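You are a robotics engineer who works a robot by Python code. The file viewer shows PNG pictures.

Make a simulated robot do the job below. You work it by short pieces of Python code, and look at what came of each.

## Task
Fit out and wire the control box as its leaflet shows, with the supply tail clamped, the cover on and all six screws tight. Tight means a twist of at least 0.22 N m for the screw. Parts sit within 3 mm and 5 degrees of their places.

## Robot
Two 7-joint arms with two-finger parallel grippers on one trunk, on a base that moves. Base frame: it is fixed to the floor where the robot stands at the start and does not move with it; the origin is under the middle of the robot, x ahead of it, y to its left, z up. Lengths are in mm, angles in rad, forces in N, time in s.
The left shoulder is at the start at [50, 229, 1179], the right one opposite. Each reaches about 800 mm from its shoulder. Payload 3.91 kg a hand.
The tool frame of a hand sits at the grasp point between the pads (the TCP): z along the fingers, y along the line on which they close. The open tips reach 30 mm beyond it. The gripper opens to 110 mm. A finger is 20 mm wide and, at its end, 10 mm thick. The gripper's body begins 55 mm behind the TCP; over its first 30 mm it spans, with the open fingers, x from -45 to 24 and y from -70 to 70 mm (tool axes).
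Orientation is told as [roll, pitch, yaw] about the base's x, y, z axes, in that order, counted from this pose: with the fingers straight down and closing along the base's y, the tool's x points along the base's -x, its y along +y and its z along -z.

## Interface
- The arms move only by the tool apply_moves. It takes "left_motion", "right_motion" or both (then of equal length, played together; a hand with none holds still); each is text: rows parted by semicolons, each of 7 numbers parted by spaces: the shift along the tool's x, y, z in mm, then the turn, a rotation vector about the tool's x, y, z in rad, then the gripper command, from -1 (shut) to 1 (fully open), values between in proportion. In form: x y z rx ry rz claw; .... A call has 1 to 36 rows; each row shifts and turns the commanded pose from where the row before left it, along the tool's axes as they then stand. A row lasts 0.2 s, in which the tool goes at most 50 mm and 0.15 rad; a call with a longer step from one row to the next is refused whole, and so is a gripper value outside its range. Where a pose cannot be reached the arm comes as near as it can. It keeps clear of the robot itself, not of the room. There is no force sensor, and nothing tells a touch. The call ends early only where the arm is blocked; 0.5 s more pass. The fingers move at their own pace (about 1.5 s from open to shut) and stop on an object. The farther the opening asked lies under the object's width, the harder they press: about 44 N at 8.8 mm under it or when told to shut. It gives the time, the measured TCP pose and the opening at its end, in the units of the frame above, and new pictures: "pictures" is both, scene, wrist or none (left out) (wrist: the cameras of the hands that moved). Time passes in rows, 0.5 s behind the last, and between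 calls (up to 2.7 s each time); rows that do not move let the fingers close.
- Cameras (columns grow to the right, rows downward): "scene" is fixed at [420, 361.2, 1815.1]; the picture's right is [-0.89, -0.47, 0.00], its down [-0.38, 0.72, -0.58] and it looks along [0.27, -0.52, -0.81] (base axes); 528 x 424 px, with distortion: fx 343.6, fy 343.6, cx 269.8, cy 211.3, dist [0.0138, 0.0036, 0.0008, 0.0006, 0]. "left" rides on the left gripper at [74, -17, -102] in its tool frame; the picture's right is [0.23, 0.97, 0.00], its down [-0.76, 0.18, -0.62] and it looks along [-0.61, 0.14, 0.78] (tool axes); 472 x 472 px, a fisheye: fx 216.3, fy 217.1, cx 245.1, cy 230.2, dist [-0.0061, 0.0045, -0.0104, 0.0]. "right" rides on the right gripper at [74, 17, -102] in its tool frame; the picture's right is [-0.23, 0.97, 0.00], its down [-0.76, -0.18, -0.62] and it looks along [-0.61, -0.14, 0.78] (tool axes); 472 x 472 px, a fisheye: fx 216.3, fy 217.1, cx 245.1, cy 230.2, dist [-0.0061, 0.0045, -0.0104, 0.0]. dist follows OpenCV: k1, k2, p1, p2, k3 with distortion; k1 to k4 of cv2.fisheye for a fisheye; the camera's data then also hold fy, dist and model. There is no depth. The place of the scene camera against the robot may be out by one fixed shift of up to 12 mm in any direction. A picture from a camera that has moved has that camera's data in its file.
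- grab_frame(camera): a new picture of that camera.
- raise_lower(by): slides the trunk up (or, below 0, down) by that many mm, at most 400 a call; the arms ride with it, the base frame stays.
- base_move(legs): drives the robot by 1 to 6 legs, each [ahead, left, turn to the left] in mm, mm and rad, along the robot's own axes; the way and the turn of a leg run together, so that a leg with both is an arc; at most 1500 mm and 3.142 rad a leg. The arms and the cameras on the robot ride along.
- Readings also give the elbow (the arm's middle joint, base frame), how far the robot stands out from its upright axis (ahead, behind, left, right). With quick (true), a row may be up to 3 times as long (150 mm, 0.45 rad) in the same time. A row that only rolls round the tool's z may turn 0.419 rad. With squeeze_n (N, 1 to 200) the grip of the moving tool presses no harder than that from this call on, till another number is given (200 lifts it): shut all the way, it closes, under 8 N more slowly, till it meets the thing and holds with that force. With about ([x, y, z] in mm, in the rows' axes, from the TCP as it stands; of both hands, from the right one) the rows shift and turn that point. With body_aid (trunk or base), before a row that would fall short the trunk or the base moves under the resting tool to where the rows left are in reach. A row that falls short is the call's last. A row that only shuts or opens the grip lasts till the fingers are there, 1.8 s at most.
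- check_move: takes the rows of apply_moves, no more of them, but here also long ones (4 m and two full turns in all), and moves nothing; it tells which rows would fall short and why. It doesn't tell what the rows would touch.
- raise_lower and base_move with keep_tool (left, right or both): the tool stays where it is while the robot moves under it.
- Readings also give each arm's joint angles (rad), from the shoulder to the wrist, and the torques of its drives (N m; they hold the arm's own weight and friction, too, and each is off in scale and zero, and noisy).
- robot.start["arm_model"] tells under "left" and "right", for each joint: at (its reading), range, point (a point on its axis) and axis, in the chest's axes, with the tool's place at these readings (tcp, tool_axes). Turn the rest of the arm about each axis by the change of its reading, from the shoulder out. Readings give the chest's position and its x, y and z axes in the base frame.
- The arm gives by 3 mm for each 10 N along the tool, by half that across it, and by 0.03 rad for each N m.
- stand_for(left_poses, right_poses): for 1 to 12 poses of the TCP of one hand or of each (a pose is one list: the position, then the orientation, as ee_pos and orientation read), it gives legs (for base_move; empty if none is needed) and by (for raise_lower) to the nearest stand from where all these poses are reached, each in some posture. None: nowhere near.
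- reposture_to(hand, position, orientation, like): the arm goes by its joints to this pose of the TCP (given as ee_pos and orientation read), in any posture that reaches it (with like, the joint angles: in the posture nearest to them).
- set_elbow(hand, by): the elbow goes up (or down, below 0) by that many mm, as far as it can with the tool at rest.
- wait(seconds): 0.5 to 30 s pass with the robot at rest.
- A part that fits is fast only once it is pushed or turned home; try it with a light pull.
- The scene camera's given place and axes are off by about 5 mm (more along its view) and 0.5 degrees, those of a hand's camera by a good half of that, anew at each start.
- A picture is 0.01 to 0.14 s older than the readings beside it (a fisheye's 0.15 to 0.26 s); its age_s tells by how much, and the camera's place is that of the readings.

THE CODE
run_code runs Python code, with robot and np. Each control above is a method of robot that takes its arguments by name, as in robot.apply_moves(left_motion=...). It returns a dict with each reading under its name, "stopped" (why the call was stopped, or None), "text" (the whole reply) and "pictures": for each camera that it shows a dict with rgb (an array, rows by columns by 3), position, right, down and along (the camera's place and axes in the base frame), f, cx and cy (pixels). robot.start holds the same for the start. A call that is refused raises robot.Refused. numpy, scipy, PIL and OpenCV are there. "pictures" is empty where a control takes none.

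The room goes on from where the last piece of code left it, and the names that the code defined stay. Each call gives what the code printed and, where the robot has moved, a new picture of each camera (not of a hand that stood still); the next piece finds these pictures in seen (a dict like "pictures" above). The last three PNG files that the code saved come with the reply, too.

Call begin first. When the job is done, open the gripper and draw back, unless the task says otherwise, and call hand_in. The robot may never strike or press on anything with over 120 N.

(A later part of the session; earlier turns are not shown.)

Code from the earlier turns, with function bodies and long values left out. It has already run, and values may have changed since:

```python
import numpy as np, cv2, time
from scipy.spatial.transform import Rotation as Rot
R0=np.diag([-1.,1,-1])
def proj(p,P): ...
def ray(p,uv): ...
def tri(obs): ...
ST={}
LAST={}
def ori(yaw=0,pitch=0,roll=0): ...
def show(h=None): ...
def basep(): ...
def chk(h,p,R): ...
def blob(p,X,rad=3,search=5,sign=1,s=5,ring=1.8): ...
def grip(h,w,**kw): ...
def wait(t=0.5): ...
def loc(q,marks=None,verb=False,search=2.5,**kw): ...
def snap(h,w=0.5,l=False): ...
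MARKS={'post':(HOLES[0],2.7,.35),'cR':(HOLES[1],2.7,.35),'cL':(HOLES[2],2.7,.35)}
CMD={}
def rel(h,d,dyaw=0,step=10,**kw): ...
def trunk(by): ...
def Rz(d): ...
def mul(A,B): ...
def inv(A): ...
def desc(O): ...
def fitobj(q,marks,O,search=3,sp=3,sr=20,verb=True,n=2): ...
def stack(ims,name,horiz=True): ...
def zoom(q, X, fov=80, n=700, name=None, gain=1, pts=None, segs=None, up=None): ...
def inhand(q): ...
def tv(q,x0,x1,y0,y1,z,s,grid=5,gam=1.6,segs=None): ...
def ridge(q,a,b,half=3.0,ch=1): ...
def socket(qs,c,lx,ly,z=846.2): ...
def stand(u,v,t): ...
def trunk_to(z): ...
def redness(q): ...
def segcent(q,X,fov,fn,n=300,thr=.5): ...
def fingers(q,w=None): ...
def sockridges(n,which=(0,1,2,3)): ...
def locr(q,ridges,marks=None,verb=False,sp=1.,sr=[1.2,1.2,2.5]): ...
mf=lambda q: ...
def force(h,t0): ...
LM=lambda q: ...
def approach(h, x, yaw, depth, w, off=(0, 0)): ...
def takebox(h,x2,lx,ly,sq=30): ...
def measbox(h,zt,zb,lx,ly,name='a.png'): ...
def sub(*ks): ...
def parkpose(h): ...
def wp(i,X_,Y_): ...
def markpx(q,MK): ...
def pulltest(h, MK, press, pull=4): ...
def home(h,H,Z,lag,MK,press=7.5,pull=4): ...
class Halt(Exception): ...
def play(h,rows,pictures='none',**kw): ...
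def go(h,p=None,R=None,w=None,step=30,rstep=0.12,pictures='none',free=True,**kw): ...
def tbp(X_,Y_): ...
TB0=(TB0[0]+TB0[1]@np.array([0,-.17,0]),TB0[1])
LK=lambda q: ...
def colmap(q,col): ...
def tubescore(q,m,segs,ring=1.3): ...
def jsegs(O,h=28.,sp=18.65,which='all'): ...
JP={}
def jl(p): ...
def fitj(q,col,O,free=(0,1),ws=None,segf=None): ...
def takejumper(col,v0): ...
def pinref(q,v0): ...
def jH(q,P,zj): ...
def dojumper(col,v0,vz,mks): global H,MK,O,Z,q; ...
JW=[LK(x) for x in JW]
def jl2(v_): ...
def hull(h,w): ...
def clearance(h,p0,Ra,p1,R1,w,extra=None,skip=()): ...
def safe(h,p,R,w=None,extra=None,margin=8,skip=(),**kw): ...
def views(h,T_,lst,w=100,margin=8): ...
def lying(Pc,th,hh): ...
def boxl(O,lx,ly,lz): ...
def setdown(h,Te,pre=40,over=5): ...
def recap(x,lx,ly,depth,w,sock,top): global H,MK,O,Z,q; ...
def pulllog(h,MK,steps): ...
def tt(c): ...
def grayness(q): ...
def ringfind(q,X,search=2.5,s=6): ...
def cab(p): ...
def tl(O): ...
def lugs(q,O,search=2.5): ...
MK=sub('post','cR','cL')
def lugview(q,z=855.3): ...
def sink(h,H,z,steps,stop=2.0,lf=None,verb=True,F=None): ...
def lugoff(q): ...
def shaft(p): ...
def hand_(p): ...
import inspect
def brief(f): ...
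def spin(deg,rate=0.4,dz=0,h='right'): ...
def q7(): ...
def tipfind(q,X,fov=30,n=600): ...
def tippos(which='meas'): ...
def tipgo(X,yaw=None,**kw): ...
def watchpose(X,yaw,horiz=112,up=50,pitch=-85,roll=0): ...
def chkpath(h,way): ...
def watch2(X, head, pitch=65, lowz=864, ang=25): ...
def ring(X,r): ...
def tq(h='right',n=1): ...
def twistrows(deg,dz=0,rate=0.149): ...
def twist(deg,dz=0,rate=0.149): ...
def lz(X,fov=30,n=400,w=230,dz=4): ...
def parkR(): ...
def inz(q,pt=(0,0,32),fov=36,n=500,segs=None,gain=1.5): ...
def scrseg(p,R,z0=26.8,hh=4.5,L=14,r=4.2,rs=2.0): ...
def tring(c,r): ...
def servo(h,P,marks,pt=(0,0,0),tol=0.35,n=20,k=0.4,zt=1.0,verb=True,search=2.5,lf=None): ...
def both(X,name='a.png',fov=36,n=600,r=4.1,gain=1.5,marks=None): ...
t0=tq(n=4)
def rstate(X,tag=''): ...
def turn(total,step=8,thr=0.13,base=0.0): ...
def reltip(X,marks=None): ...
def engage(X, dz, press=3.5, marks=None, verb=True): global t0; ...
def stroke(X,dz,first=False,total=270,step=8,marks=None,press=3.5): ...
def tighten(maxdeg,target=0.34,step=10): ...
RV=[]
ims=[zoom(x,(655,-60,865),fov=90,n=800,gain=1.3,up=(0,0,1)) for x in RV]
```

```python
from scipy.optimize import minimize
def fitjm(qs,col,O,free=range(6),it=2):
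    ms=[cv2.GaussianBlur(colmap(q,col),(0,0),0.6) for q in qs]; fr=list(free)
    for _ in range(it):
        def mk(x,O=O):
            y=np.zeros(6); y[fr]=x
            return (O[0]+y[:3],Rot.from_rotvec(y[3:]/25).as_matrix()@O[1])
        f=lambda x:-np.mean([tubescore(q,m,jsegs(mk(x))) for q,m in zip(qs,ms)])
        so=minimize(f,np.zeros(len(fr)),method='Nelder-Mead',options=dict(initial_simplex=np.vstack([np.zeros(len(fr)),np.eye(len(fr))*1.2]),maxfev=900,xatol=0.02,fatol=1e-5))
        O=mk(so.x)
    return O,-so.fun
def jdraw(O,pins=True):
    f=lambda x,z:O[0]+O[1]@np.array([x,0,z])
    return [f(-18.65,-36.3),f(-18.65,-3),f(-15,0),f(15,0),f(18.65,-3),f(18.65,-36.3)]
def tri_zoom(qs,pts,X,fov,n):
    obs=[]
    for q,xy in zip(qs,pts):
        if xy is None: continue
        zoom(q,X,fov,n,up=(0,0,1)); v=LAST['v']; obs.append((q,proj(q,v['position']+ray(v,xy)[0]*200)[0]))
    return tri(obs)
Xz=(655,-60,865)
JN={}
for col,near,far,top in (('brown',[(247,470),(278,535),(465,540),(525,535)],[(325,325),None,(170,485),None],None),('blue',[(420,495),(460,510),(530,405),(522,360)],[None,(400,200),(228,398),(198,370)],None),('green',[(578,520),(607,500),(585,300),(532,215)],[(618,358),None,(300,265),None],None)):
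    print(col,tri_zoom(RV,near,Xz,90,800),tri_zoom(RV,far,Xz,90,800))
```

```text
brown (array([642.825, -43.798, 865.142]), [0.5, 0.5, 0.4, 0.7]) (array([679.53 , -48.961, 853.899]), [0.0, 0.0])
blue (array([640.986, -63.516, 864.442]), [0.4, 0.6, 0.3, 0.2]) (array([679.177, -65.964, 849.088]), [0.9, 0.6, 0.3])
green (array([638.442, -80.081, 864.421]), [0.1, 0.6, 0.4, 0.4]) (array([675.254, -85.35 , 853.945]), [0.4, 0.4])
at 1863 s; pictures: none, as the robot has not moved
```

```python
def initj(near,far,lean=0):
    # near: sleeve bottom of near leg; far: sleeve bottom of far leg
    near=np.array(near,float); far=np.array(far,float); x=(far-near)/np.linalg.norm(far-near)
    z=np.array([0,-np.sin(np.radians(lean)),np.cos(np.radians(lean))]); z-=x*(x@z); z/=np.linalg.norm(z); y=np.cross(z,x)
    return ((near+far)/2+z*28.3,np.c_[x,y,z])
JO={}
for col,a,b,le in (('brown',(642.8,-43.5,862),(679.8,-49.3,862),3),('blue',(641,-62.5,860),(679,-66.5,862),10),('green',(638.4,-79.8,859),(675,-86,862),6)):
    O,sc=fitjm(RV,col,initj(a,b,le),it=3); JO[col]=O
    d=jdraw(O); print(col,round(sc,3),O[0].round(1),Rot.from_matrix(O[1]).as_euler('xyz',degrees=True).round(1),'pins',d[0].round(1),d[-1].round(1))
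ims=[zoom(x,(655,-60,865),fov=90,n=700,gain=1.3,up=(0,0,1),segs=[jdraw(O) for O in JO.values()]) for x in RV]
stack([ims[0],ims[2]],'a.png'); stack([ims[1],ims[3]],'b.png')
print('lugB',tri_zoom(RV,[(205,595),(300,697),(632,595),(680,537)],Xz,90,800))
print('lugG',tri_zoom(RV,[(550,648),(617,666),None,(692,225)],Xz,90,800))
print('farL',tri_zoom(RV,[(152,418),(162,472),(350,617),(440,645)],Xz,90,800))
print('farR',tri_zoom(RV,[(708,487),(712,425),None,(468,100)],Xz,90,800))
```

```text
brown 0.108 [660.4 -46.3 891.7] [ 0.1 -5.3 -7.3] pins [645.3 -44.3 853.8] [682.1 -49.  857.2]
blue 0.115 [658.8 -68.4 891.4] [ 9.9 -0.3 -4.9] pins [641.  -60.6 855.5] [678.1 -63.8 855.7]
green 0.043 [657.9 -82.2 889.5] [-0.8  2.4 -7.1] pins [637.8 -80.2 854.1] [674.8 -84.8 852.5]
lugB (array([624.87 , -42.083, 864.902]), [0.1, 0.2, 0.2, 0.1])
lugG (array([620.564, -77.214, 864.635]), [0.1, 0.1, 0.1])
farL (array([652.681, -32.176, 863.012]), [0.3, 0.3, 0.4, 0.1])
farR (array([644.573, -93.835, 863.91 ]), [0.3, 0.0, 0.3])
at 1863 s; pictures: a.png, b.png
```

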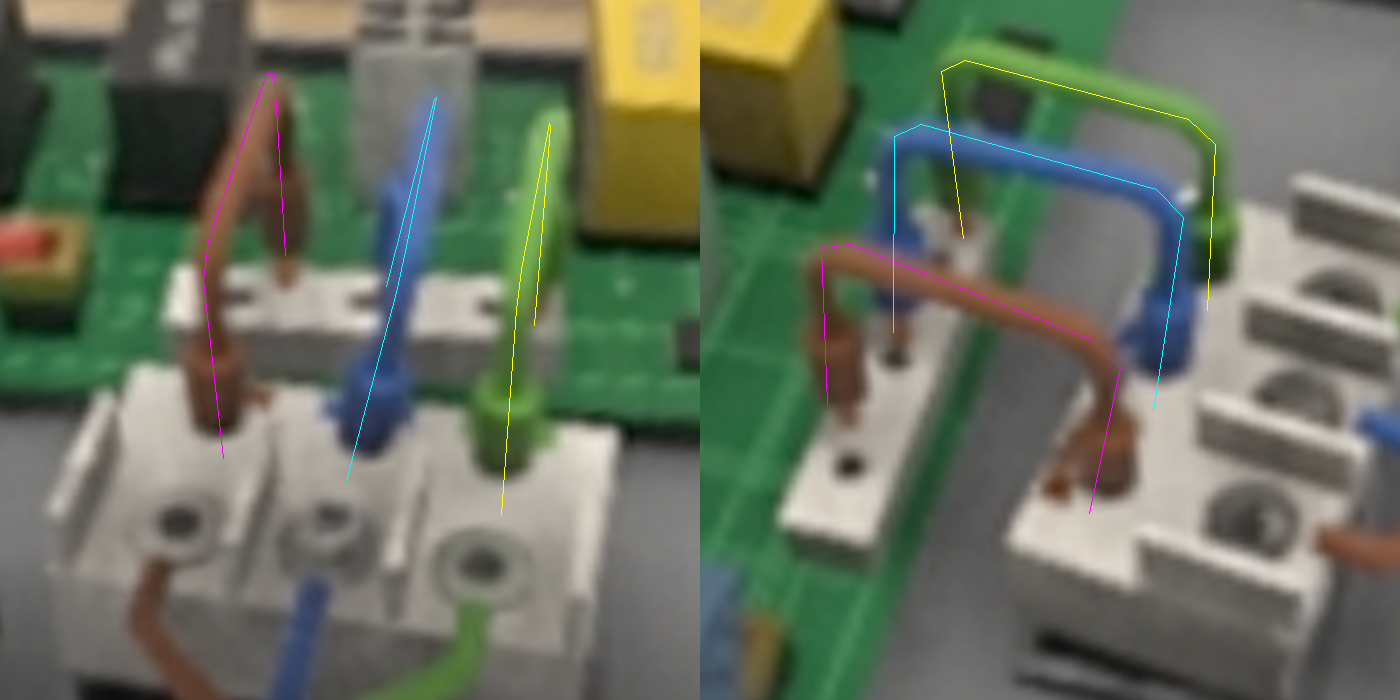

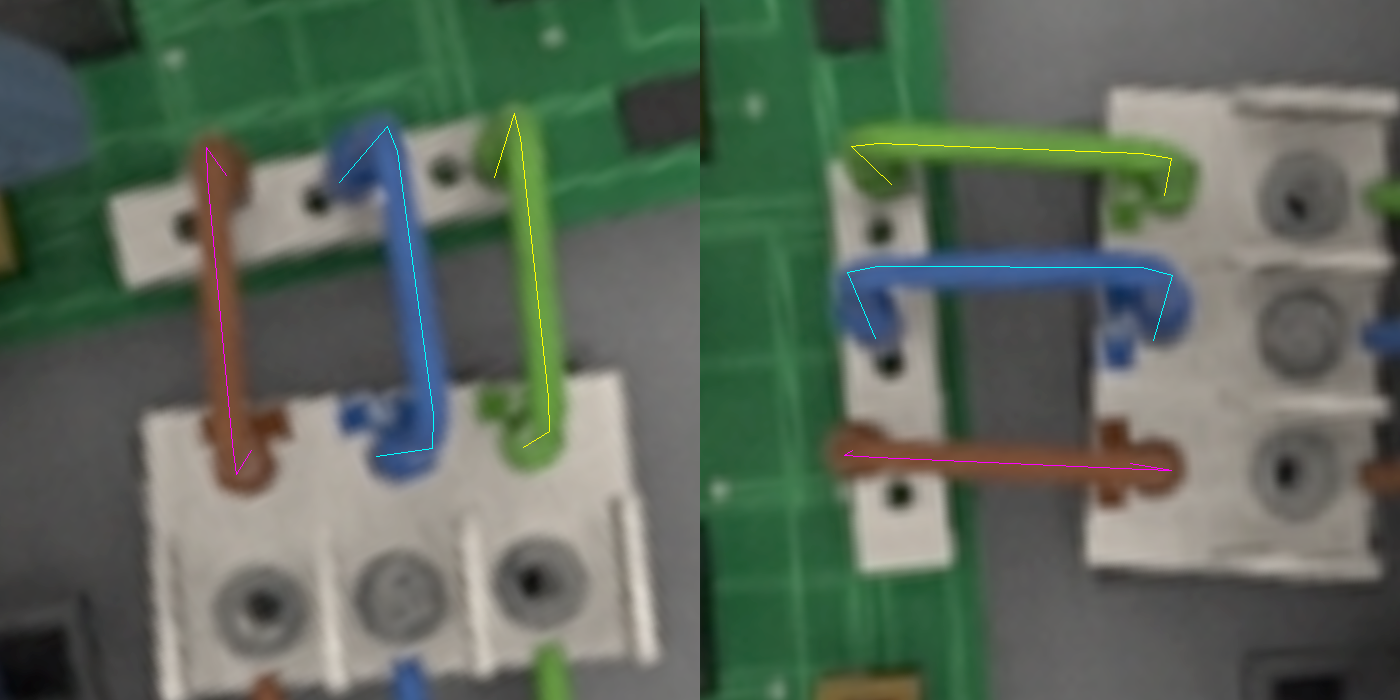

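```python
JO['green']=initj((638.4,-80.1,863.2),(675.25,-85.3,863.2),2)
JO['brown']=initj((642.7,-43.9,863.3),(679.6,-48.9,863.3),0)
rel('left',(0,0,40),step=20)
safe('left',(600,0,1040),ori(85)); safe('left',*parkpose('left'))
trunk_to(1200)
def parkR():
    b=basep(); R=Rz(np.degrees(b[2]))
    return np.array([b[0],b[1],0])+R@np.array([350,-170,ST['chest position'][2]-70]),R@ori(-80)
go('right',*parkR()); show('right')
stand(205,-110,-0.5); show('right'); show('left')
for v in (-240.5,-320.4): print(chk('left',(821,v,900),ori(0)))
print(chk('left',(670,-47,930),ori(-7)))
```

```text
right [ 557.3 -238.6 1128.6] rpy [  0.3   0.1 -79.7] w 32.4 q [ 2.03  0.87 -1.67  2.13 -1.19  1.63 -0.5 ] el [ 446. -516. 1295.]
base [ 205.404 -107.73    -0.518] [425.0, 295.0, 557.0, 514.0]
right [ 427.1 -434.3 1129. ] rpy [   0.2   -0.1 -109.3] w 32.4 q [ 2.03  0.87 -1.67  2.13 -1.19  1.63 -0.49] el [ 191. -620. 1291.]
left [ 656.4  -80.  1068. ] rpy [ -0.1  -0.3 -29.7] w 100.1 q [ 1.43  1.06 -1.2   2.12 -1.5   1.81 -2.09] el [ 638.  213. 1182.]
every row is in reach
every row is in reach
every row is in reach
at 1875 s; pictures: scene, right, left
```

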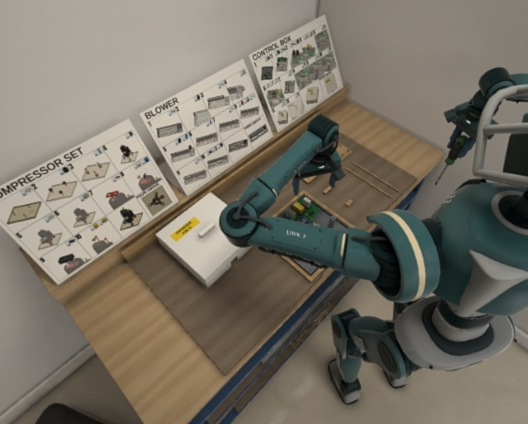

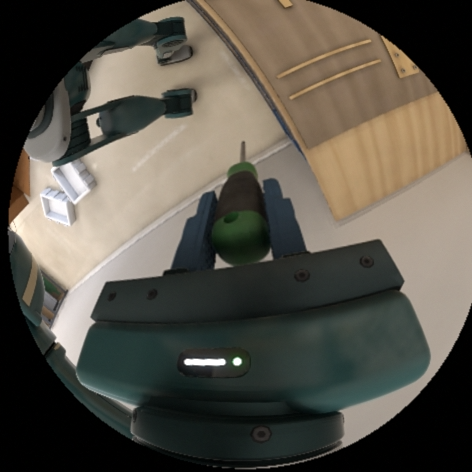

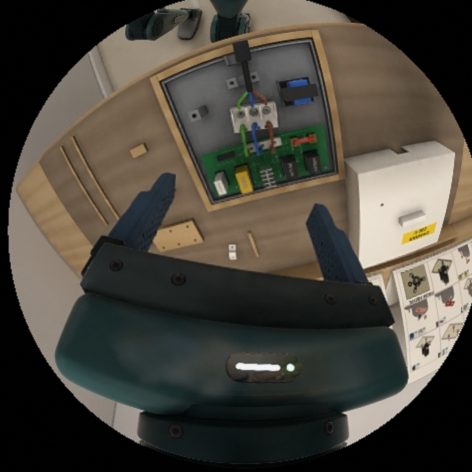

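```python
trunk_to(1160)
HM={f'{a}{c}':(np.array([u,v,844.9]),2.1,0.25) for a,u in (('n',790.7),('f',828.0)) for c,v in (('G',-240.5),('R',-280.8),('B',-320.4))}
HQ=[]
for p,yaw in (((820,-280,925),0),((800,-300,925),-60),((830,-255,925),20)):
    try:
        safe('left',(p[0]-30,p[1]+30,1000),ori(yaw),w=100); safe('left',p,ori(yaw),w=100); HQ.append(snap('left'))
    except Halt as e: print(e)
for k,(X,r,th) in HM.items():
    obs=[]
    for q in HQ:
        P,uv,sc=blob(q,X,2.1,3,1)
        if sc>0.25: obs.append((q,uv))
    print(k,len(obs),[ (blob(q,X,2.1,3,1)[0]-X)[:2].round(1) for q in HQ], tri(obs) if len(obs)>1 else None)
stack([zoom(q,(809,-280,845),fov=130,n=520,gain=1.3,segs=[ring(v[0],2.1) for v in HM.values()]) for q in HQ],'a.png')
```

```text
left hand would fall short: row 4 (row 4: joint 7 at its end (1 is at the shoulder); short by 18.0 mm and 0.0 rad; another posture of the arm reaches the last pose; with body_aid the robot looks for a place from which the rows are in reach)
nG 2 [array([-0.5, -0.1]), array([-0.3, -0.6])] (array([ 790.838, -240.086,  842.381]), [0.2, 0.2])
nR 2 [array([-0.4,  0.4]), array([-0.3,  0.1])] (array([ 790.559, -280.47 ,  843.966]), [0.1, 0.1])
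nB 2 [array([-0.4,  0.2]), array([-0.2,  0.2])] (array([ 790.825, -320.464,  842.766]), [0.0, 0.0])
fG 2 [array([-0.9, -0.1]), array([-0.8, -0.5])] (array([ 827.838, -240.288,  843.098]), [0.2, 0.2])
fR 2 [array([-0.8,  0.4]), array([-0.9,  0.2])] (array([ 826.949, -280.547,  845.497]), [0.1, 0.1])
fB 2 [array([-0.9,  0. ]), array([-0.8,  0.1])] (array([ 827.646, -320.481,  843.741]), [0.0, 0.0])
at 1886 s; pictures: scene, right, left, a.png
```

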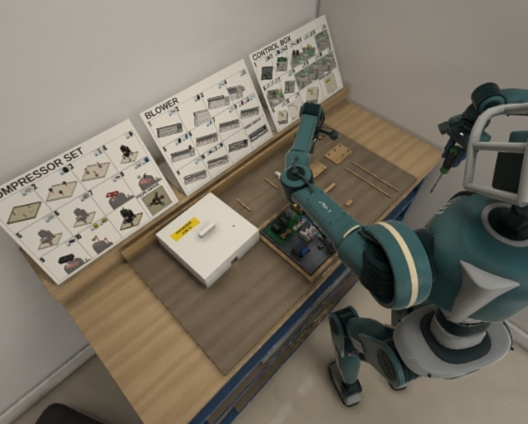

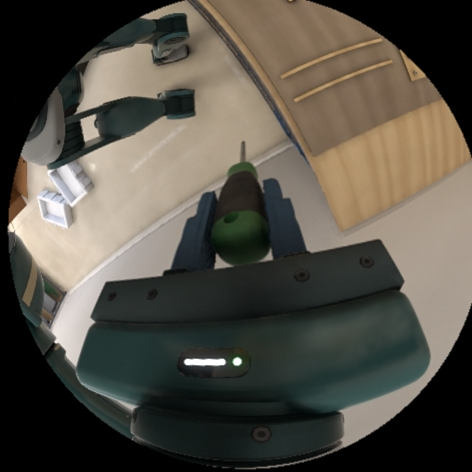

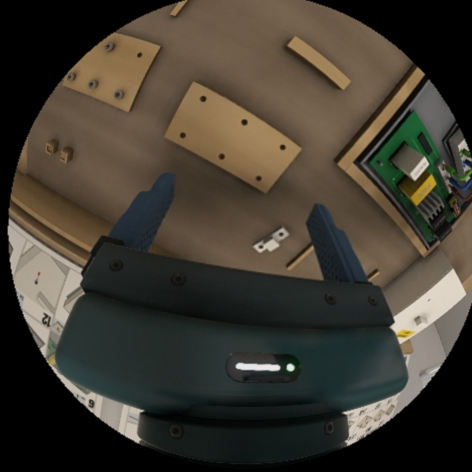

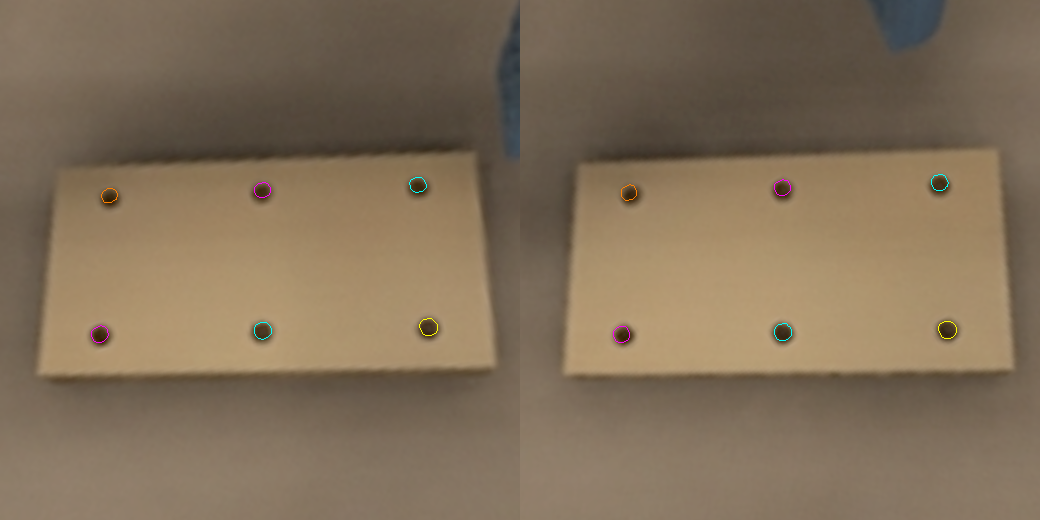

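```python
HM={f'{a}{c}':(np.array([u,v,844.6]),2.1,0.25) for a,u in (('n',790.5),('f',827.6)) for c,v in (('G',-240.5),('R',-280.5),('B',-320.5))}
GX,GZ=11.5,19.0
def yawof(R): return float(np.degrees(np.arctan2(R[1,0],R[0,0])))
def jgrasp(O):
    yaw=yawof(O[1]); return O[0]+Rz(yaw)@np.array([GX,0,GZ]),yaw
def jview(q,Os,X=None,n=700,fov=70):
    X=Os[0][0]+[0,0,-10] if X is None else X
    return zoom(q,X,fov=fov,n=n,gain=1.5,segs=[jdraw(O) for O in Os])
G,yaw=jgrasp(JO['brown']); print(G,yaw)
safe('left',(760,-200,1000),ori(0),w=11)
safe('left',G+[0,0,50],ori(yaw),w=11)
go('left',G+[0,0,19],ori(yaw),step=10)
q=servo('left',G+[0,0,17],MK,tol=0.45); print(q['loc'])
O1,sc=fitjm([q],'brown',JO['brown'],free=(1,3,5)); print(sc,O1[0]-JO['brown'][0],Rot.from_matrix(O1[1]).as_euler('xyz',degrees=True).round(1))
stack([jview(q,[JO['brown'],JO['blue'],JO['green']]),jview(q,[O1])],'a.png')
```

```text
[672.546 -47.944 910.6  ] -7.716657266518815
servo [1.16, 0.67, 0.64, 0.87, 0.46, 0.75, 1.09, 0.75, 0.79, 0.28] [0.25 0.11 0.93]
(array([-1.095, -0.268, -0.255, -0.079,  0.643,  1.232]), array([ 0.057,  0.185,  0.12 , -0.14 , -0.168, -0.104]))
0.09755079448223114 [ 0.    -0.001  0.   ] [ 2.5  0.3 -7.4]
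at 1901 s; pictures: scene, left, a.png
```

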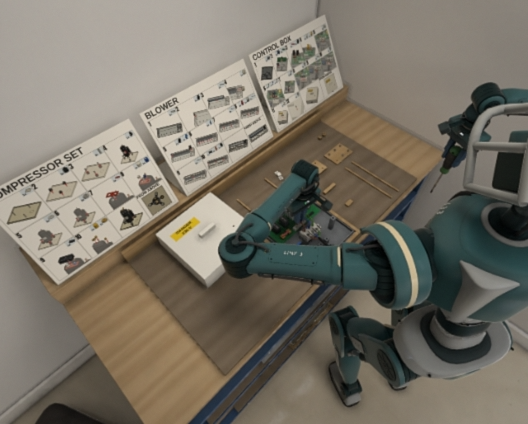

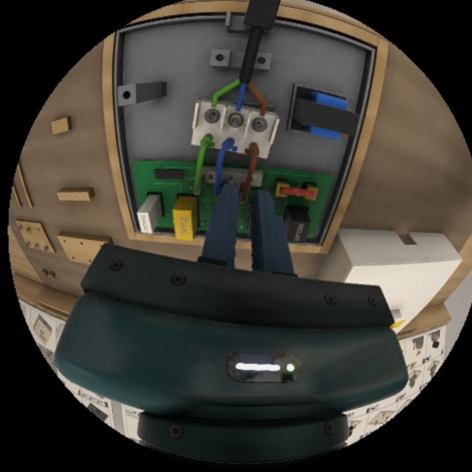

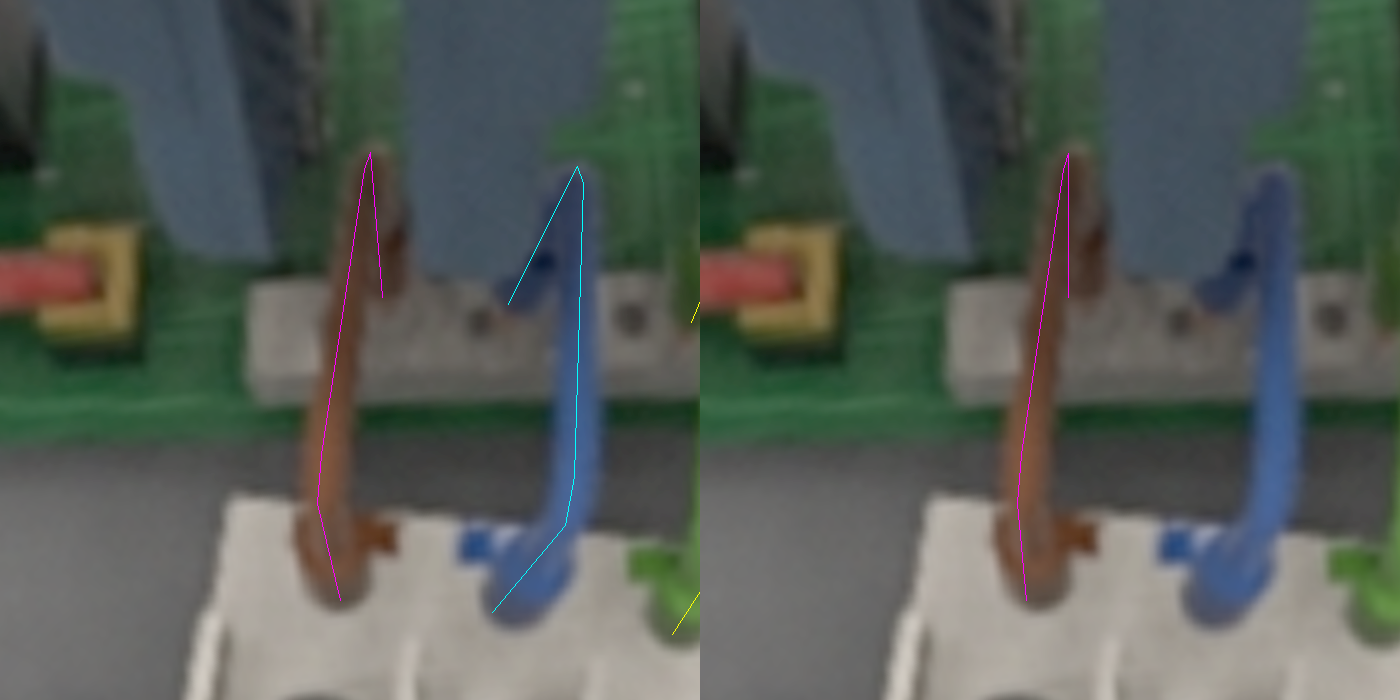

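```python
def jtake(O,z0,sq=25,w=None):
    global t0
    t0=tq('left',3)
    for d in (5,2,2,3,z0-12):
        trunk(-d); f=force('left',t0); print('down',d,f.round(1))
        if f[2]>2.2: raise Halt('touch')
    q0=loc(snap('left'),MK)
    print('w',grip('left',0,squeeze_n=sq)); wait(0.5)
    q1=loc(snap('left'),MK)
    for d in (2,3,3,4,15):
        trunk(d); f=force('left',t0); print('up',d,f.round(1),ST['left_gripper_width'])
        if f[2]<-2.5: raise Halt('drag')
    return q0,q1,loc(snap('left'),MK)
q0,q1,q2=jtake(JO['brown'],17-q['e'][2])
H=mul(inv(q1['T']),JO['brown']); print(desc((R0@H[0],R0@H[1])))
stack([jview(q1,[JO['brown']],n=520),jview(q2,[mul(q2['T'],H)],n=520),zoom(q2,(640,-60,865),fov=100,n=520,gain=1.4)],'a.png')
```

```text
down 5 [-0.3  0.4  1.4]
down 2 [-0.4  0.2  1.3]
down 2 [-0.5  0.4  1.5]
down 3 [-0.5  0.3  0.4]
down 4.067209992475 [-0.4  0.6  1.7]
w 3.1
up 2 [ 0.3 -0.4 -1.6] 3.1
up 3 [ 0.4 -0.4 -1.7] 3.1
up 3 [ 0.7 -0.5 -1.9] 3.1
up 4 [-0.  -0.4 -1.5] 3.1
up 15 [ 0.4 -0.2 -1.9] 3.1
[-11.35   0.01 -18.93  -0.21  -0.14  -0.04]
at 1912 s; pictures: scene, right, left, a.png
```

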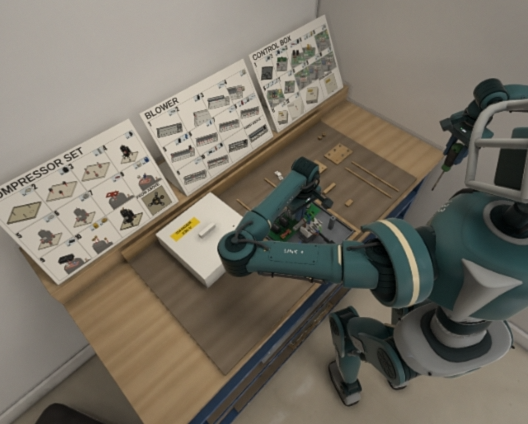

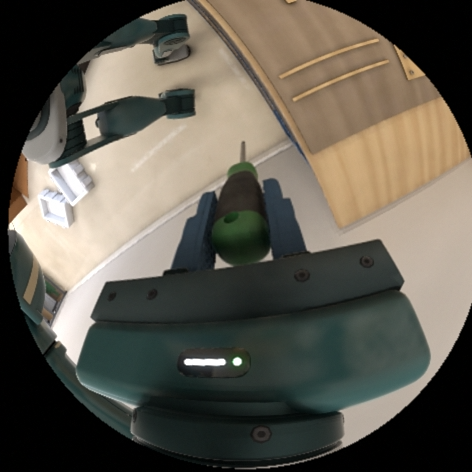

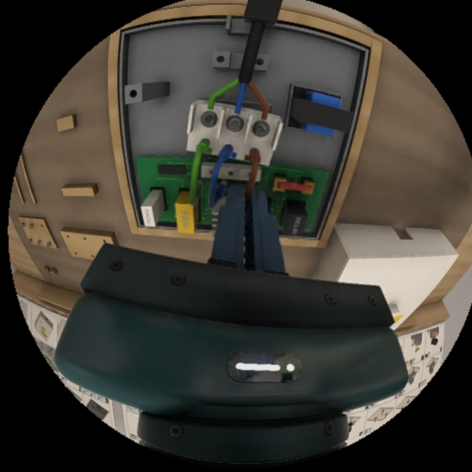

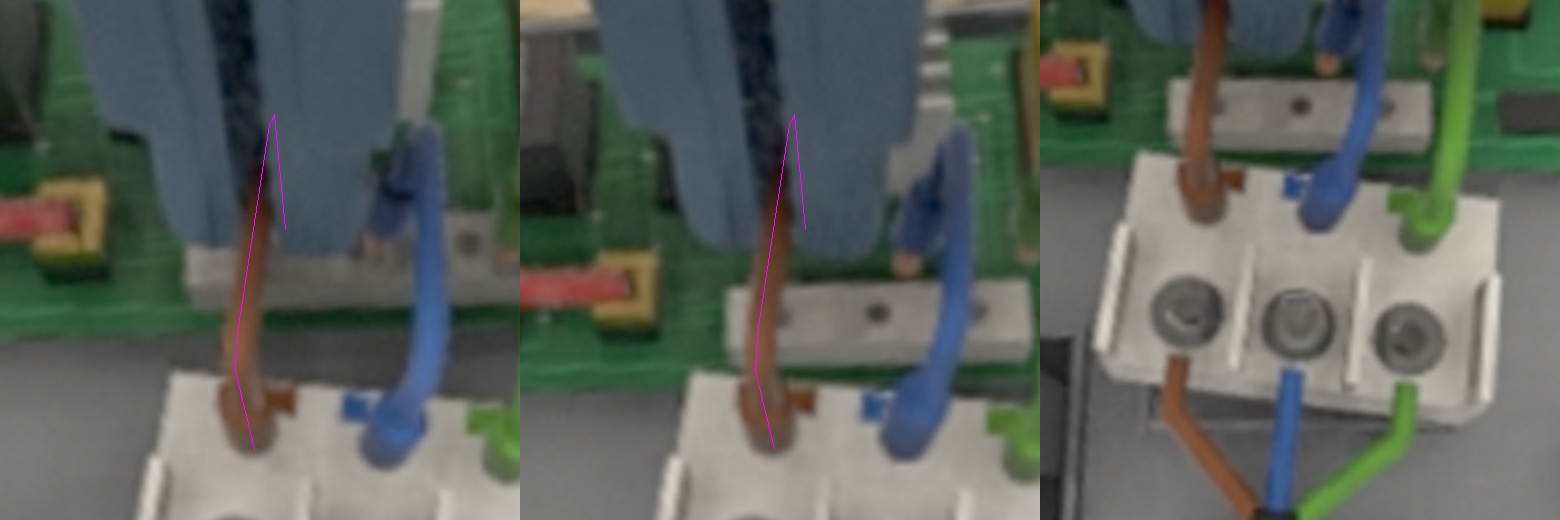

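```python
TBC=np.array([621.95,-60.15,854.1])
OTB=(np.array([622.7,-59.65,863.7]),Rz(-7.3))
def tbsegs(O):
    f=lambda *a:O[0]+O[1]@np.array(a,float)
    S=[[f(10,31.1,0),f(26.1,31.1,0),f(26.1,-31.1,0),f(10,-31.1,0)]]
    S+=[[f(6*np.cos(a),v+6*np.sin(a),1) for a in np.linspace(0,2*np.pi,25)] for v in (-17.9,0,17.9)]
    S+=[[f(-10,v,9),f(10,v,9)] for v in (-30,-9,9,30)]
    S+=[[f(-20,0,1.4),f(-100,0,1.4)]]
    return S
HTB=mul(inv(q0['T']),OTB)
ims=[zoom(x,O[0]+[5,0,0],fov=90,n=530,gain=1.4,segs=tbsegs(O)) for x,O in ((q0,OTB),(q1,mul(q1['T'],HTB)),(q2,mul(q2['T'],HTB)))]
stack(ims,'a.png')
O=mul(q2['T'],HTB)
stack([zoom(q2,O[0]+[-30,0,0],fov=190,n=800,gain=1.4,segs=tbsegs(O)),zoom(q2,O[0]+[45,-3,0],fov=70,n=800,gain=1.6,segs=[[O[0]+O[1]@np.array([55.05,v,z]) for z in (0,-10)] for v in (-17.9,0,17.9)])],'b.png')
print(q0['T'][0],q1['T'][0],q2['T'][0])
```

```text
[672.438 -47.92  910.599] [672.437 -48.001 910.505] [672.195 -47.493 937.377]
at 1912 s; pictures: a.png, b.png
```

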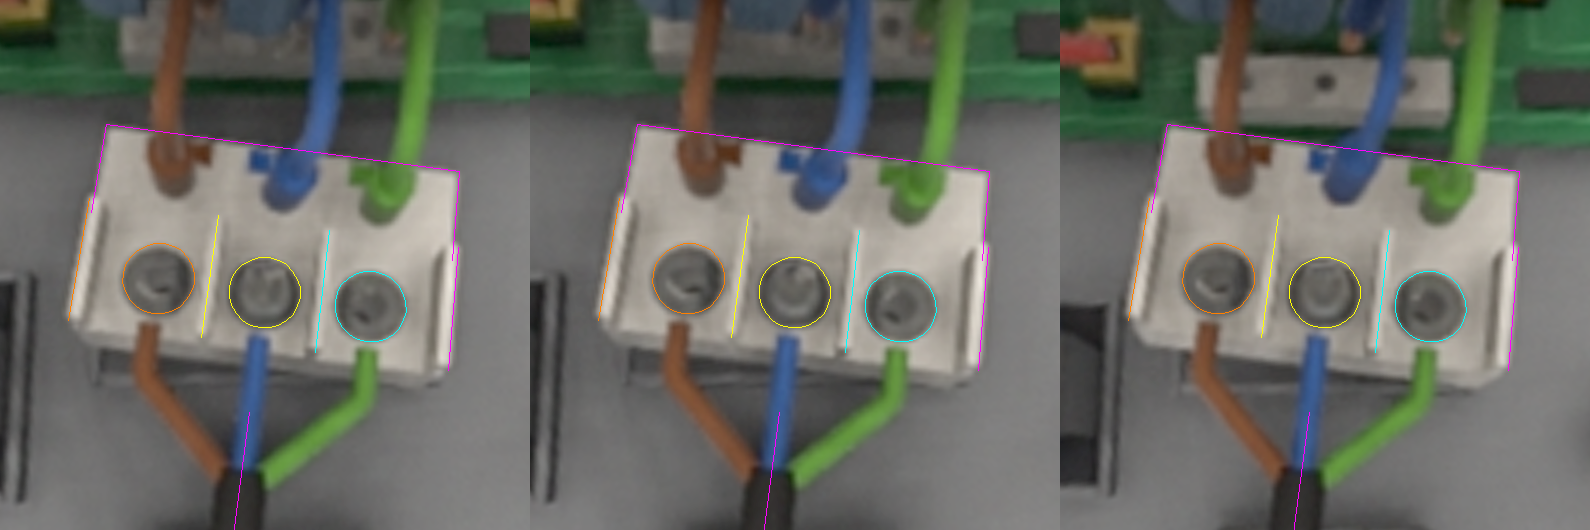

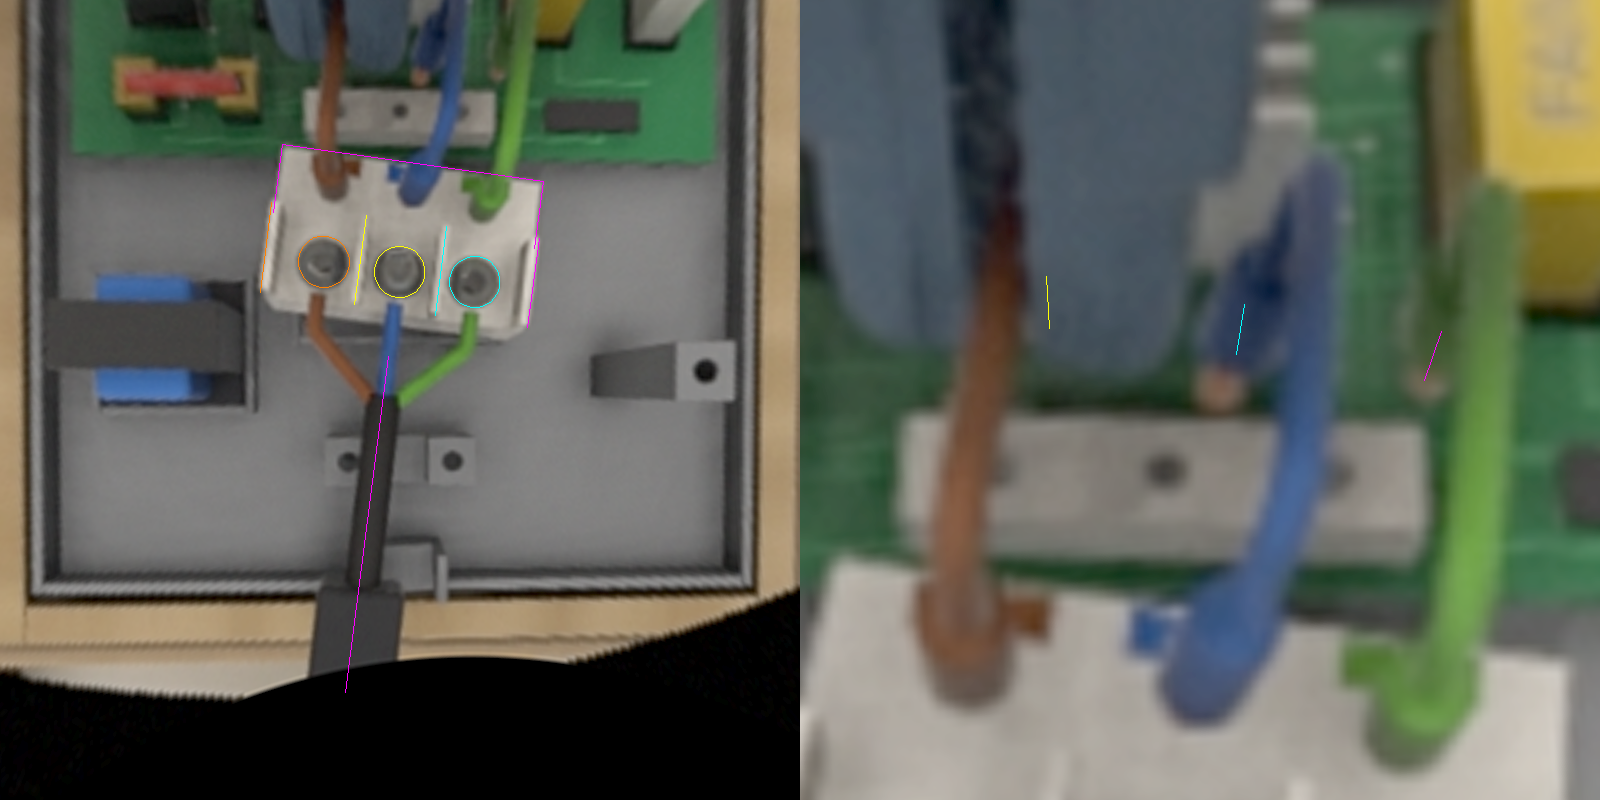

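```python
ZTB=(TBC.copy(),Rz(0.15))
def handfor(Ot,H): return mul(Ot,inv(H))
def bluepin(q,O,show_=False):
    # copper tip of the blue jumper's far pin, on the sphere round its near hole
    P0=O[0]+O[1]@np.array([17.75,0,0]); g=P0+O[1]@np.array([35.5,0.8,-14])
    im=np.array(zoom(q,g,fov=16,n=320)).astype(float); v=LAST['v']
    m=cv2.GaussianBlur((im[...,0]-im[...,2])/(im.sum(2)+10),(0,0),12); m[:60]=m[-60:]=-1; m[:,:60]=m[:,-60:]=-1
    i,j=np.unravel_index(m.argmax(),m.shape); d=ray(v,(j,i))[0]; o=v['position']
    L=np.hypot(37.3,8.6); b=d@(o-P0); t=-b+np.sqrt(b*b-((o-P0)@(o-P0)-L*L))
    X=o+d*t
    return O[1].T@(X-O[0]),m.max()
print(bluepin(q2,mul(q2['T'],HTB)))
trunk(-8)
Tt=handfor((TBC+[0,0,27],ZTB[1]),HTB); print(desc(Tt), CMD['left'][0]-loc(snap('left'),MK)['T'][0])
q=loc(snap('left'),MK); off=CMD['left'][0]-q['T'][0]
yaw_t=yawof(CMD['left'][1]@R0.T)+7.45
go('left',Tt[0]+off,ori(yaw_t),step=1.5,rstep=0.015,free=False)
q=loc(snap('left'),MK,True); O=mul(q['T'],HTB); print(desc((O[0]-TBC,O[1])),bluepin(q,O))
stack([zoom(q,O[0]+[-25,0,0],fov=190,n=800,gain=1.4,segs=tbsegs(O)),zoom(q,O[0]+[45,-3,0],fov=70,n=800,gain=1.6,segs=[[O[0]+O[1]@np.array([55.05,v,z]) for z in (0,-10,-27)] for v in (-17.9,0,17.9)])],'a.png')
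```

```text
(array([ 53.044,   1.408, -14.752]), np.float64(0.20290338981076875))
[669.75 -42.07 928.   179.79  -0.08 179.78] [0.026 0.677 2.082]
loc ['post', 'cR', 'cL'] [-0.43 -1.14  0.04 -0.24  0.49  1.04] res 0.11
[ 0.05 -0.64 28.36 -0.28 -0.31  0.11] (array([ 52.697,  -3.546, -15.212]), np.float64(0.19443798622215286))
at 1916 s; pictures: scene, right, left, a.png
```

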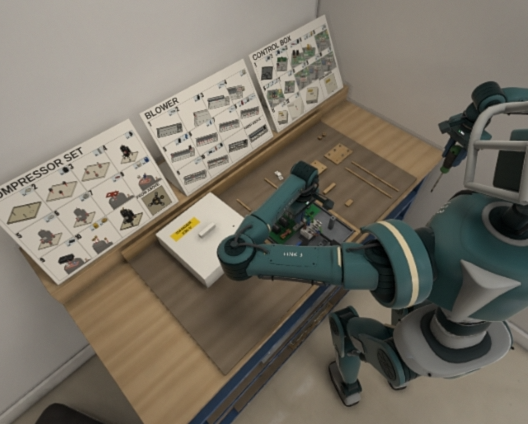

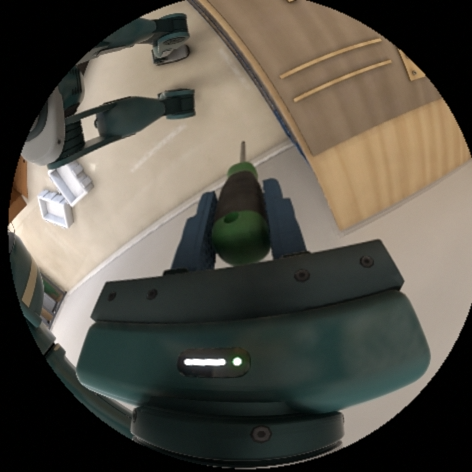

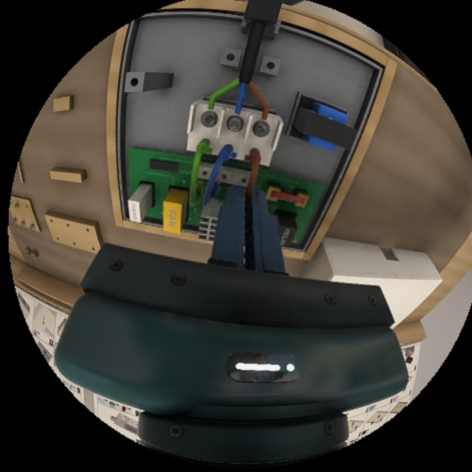

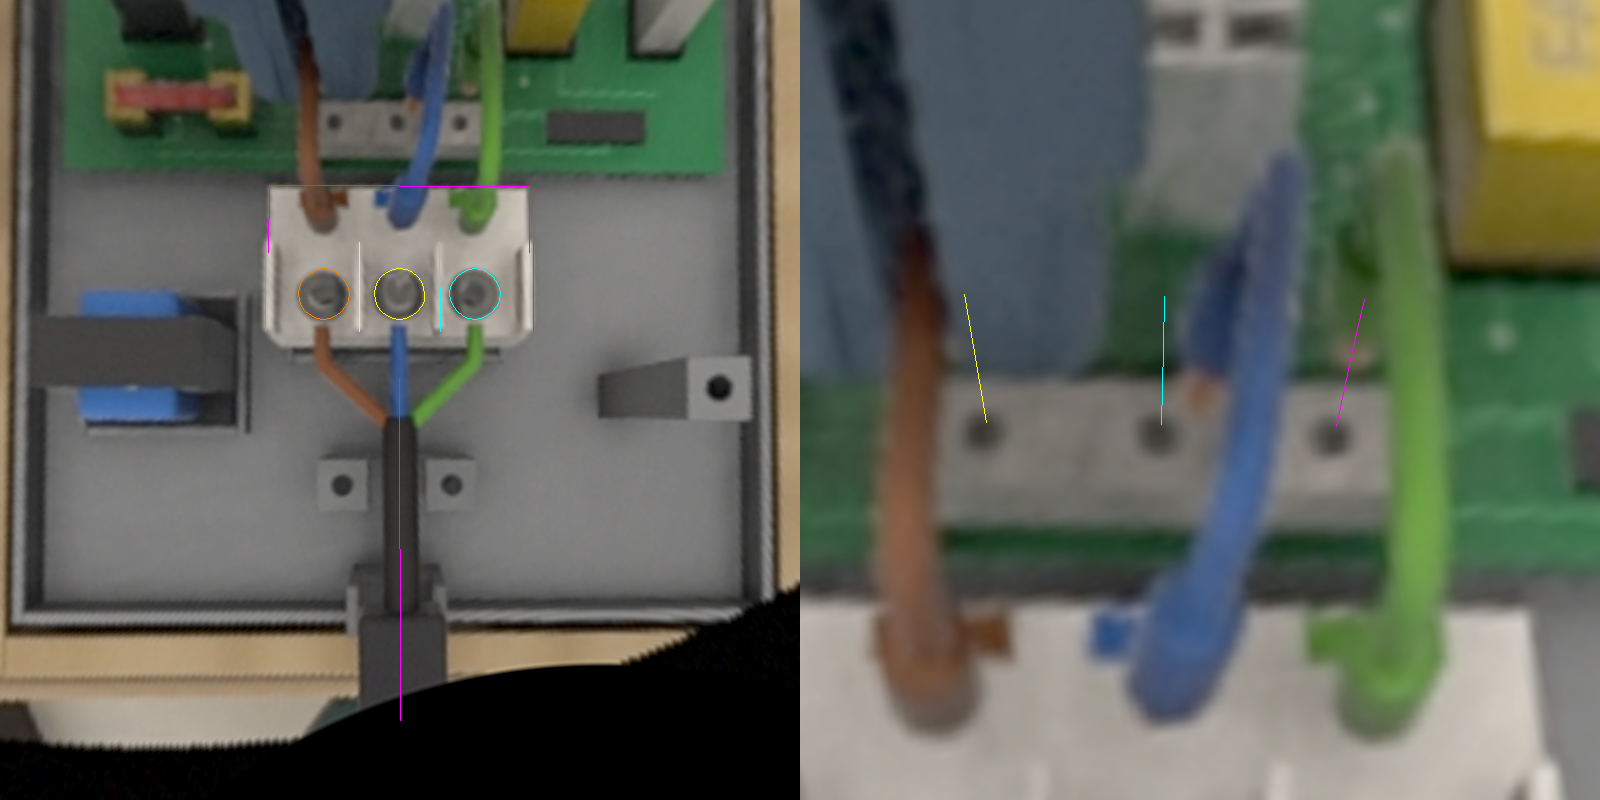

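```python
def bluepin(q,O,g=(52.7,-2,-15)):
    P0=O[0]+O[1]@np.array([17.75,0,0]); g=O[0]+O[1]@np.array(g,float)
    im=np.array(zoom(q,g,fov=18,n=360)).astype(float); v=LAST['v']
    m=cv2.GaussianBlur((im[...,0]-im[...,2])/(im.sum(2)+10),(0,0),12); m[:60]=m[-60:]=-1; m[:,:40]=m[:,-40:]=-1
    i,j=np.unravel_index(m.argmax(),m.shape); d=ray(v,(j,i))[0]; o=v['position']
    L=np.hypot(37.3,8.6); b=d@(o-P0); t=-b+np.sqrt(b*b-((o-P0)@(o-P0)-L*L))
    return o+d*t,m.max()
def asm(show_=True,name='a.png'):
    q=loc(snap('left'),MK); O=mul(q['T'],HTB); X,sc=bluepin(q,O); hM=MARKS['hM'][0]
    print('TB',desc((O[0]-TBC,O[1])),'pin-hole',(X-hM).round(2),round(sc,2),'F',force('left',t0).round(1))
    if show_: stack([zoom(q,O[0]+[-25,0,0],fov=190,n=700,gain=1.4,segs=tbsegs(O)),zoom(q,hM+[-5,0,3],fov=60,n=700,gain=1.6,segs=[ring(MARKS[k][0],2.1) for k in ('hL','hM','hR')]+[[X,[X[0],X[1],854.1]]])],name)
    return q,O,X-hM
trunk(-10); t0=tq('left',3)
for i in range(10):
    q,O,e=asm(False)
    if np.hypot(*e[:2])<0.4: break
    if np.hypot(*e[:2])>6: raise Halt('odd')
    k=0.75 if np.hypot(*e[:2])>1.3 else 0.45
    rel('left',(-k*e[0],-k*e[1],0),step=1)
q,O,e=asm()
```

```text
TB [ 0.25 -0.64 17.96 -0.33 -0.25  0.11] pin-hole [-2.21 -4.96  2.68] 0.19 F [ 0.2 -0.4 -0.7]
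TB [ 1.97  2.51 18.12 -0.33 -0.31  0.14] pin-hole [-0.55 -1.79  2.71] 0.2 F [ 0.5 -0.1 -1.2]
TB [ 1.78  4.76 18.17 -0.36 -0.26  0.12] pin-hole [-0.8   0.29  2.68] 0.21 F [ 0.3 -0.1  0. ]
TB [ 1.68  4.79 18.13 -0.36 -0.25  0.13] pin-hole [-0.9   0.12  2.67] 0.21 F [ 0.3 -0.2 -0.5]
TB [ 2.59  3.96 18.89 -0.3  -0.32  0.09] pin-hole [ 0.   -0.88  3.51] 0.19 F [ 0.2 -0.4 -0.4]
TB [ 2.56  4.02 18.88 -0.3  -0.33  0.13] pin-hole [-0.15 -0.84  3.22] 0.19 F [ 0.2 -0.5 -0.2]
TB [ 2.76  4.15 18.65 -0.29 -0.33  0.14] pin-hole [ 0.09 -0.74  3.11] 0.18 F [ 0.2 -0.2 -0.1]
TB [ 2.65  4.06 18.53 -0.3  -0.32  0.14] pin-hole [-0.05 -0.84  2.93] 0.19 F [ 0.3 -0.1 -0.2]
TB [ 2.79  5.52 18.32 -0.37 -0.34  0.12] pin-hole [0.14 0.39 2.9 ] 0.18 F [ 0.1 -0.2 -0.3]
TB [ 2.76  5.46 18.34 -0.37 -0.34  0.11] pin-hole [0.03 0.32 2.75] 0.17 F [ 0.2 -0.3 -0.9]
TB [ 2.75  5.44 18.34 -0.37 -0.34  0.12] pin-hole [0.06 0.2  2.88] 0.18 F [ 0.2 -0.5 -0.6]
at 1928 s; pictures: scene, right, left, a.png
```

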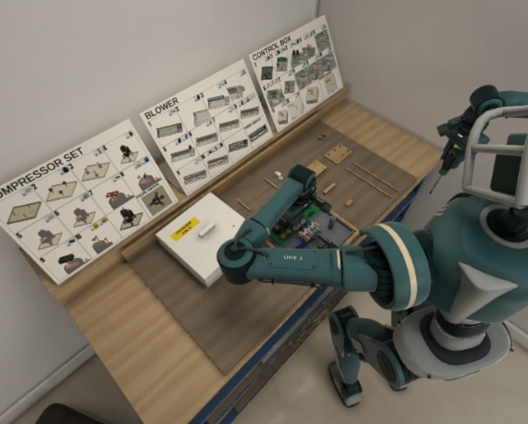

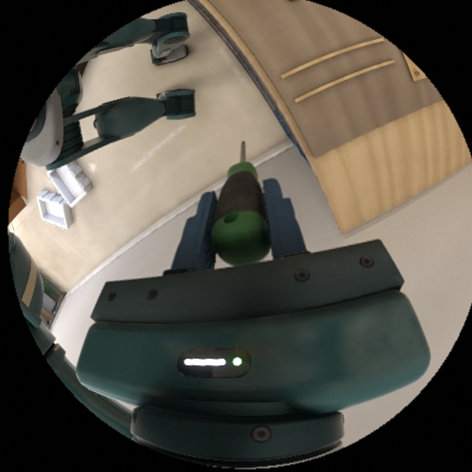

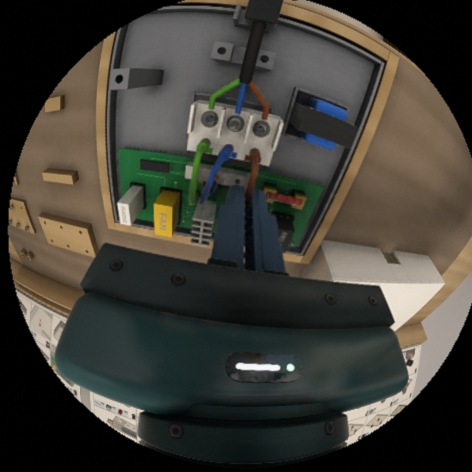

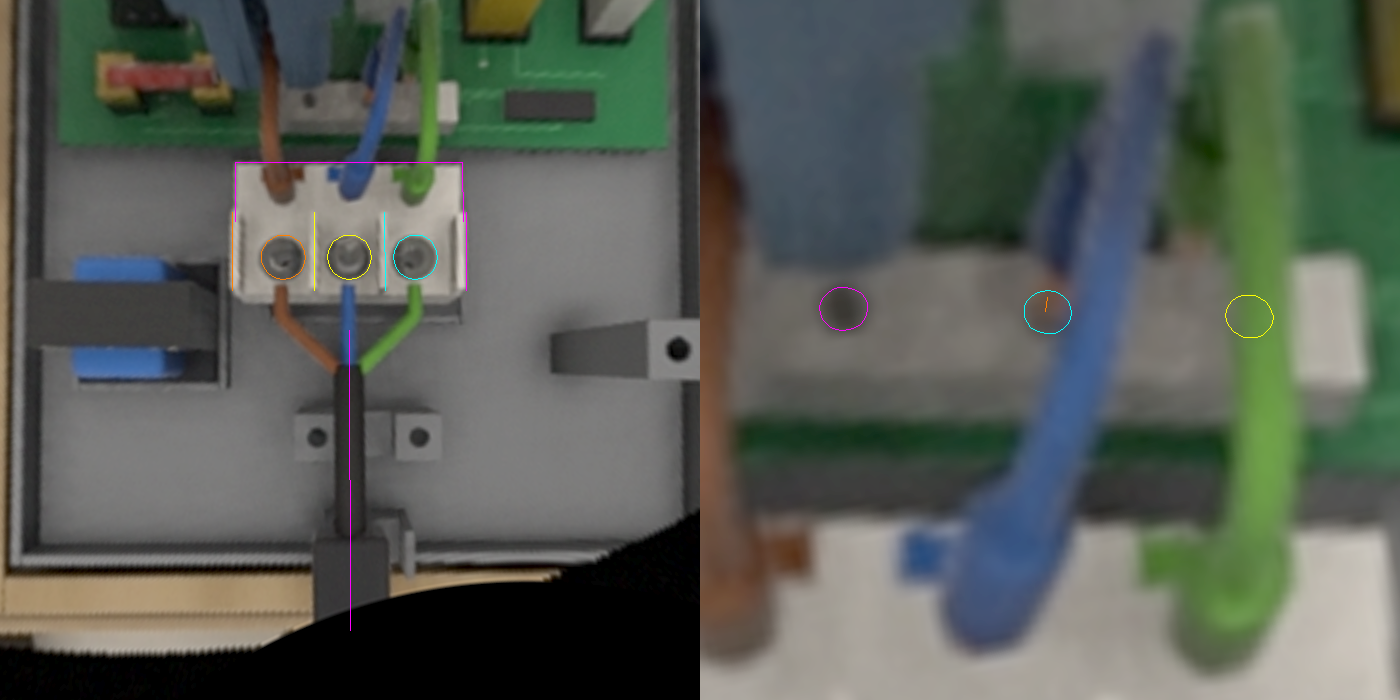

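```python
ims=[]
def bz(q,n=400): 
    O=mul(q['T'],HTB); return zoom(q,O[0]+O[1]@np.array([45,-6,5.]),fov=56,n=n+200,gain=1.6).crop((130,0,n+50,n+200))
ims.append(bz(q))
for d in (2,1.5,1.5,1.3):
    trunk(-d); q,O,e=asm(False); ims.append(bz(q))
stack(ims,'a.png')
```

```text
TB [ 2.73  5.11 16.02 -0.31 -0.29  0.1 ] pin-hole [0.03 0.17 0.4 ] 0.19 F [ 0.2 -0.1 -0.3]
TB [ 2.76  5.17 14.61 -0.29 -0.28  0.11] pin-hole [ 0.03  0.24 -1.08] 0.21 F [ 0.2 -0.2 -0.5]
TB [ 2.76  5.12 13.3  -0.32 -0.22  0.04] pin-hole [ 0.28 -0.   -1.76] 0.2 F [-0.1 -0.3 -0.2]
TB [ 2.74  5.02 12.33 -0.38 -0.15  0.09] pin-hole [ 1.62  7.02 -0.24] 0.05 F [ 0.1 -0.2  0.8]
at 1933 s; pictures: scene, right, left, a.png
```

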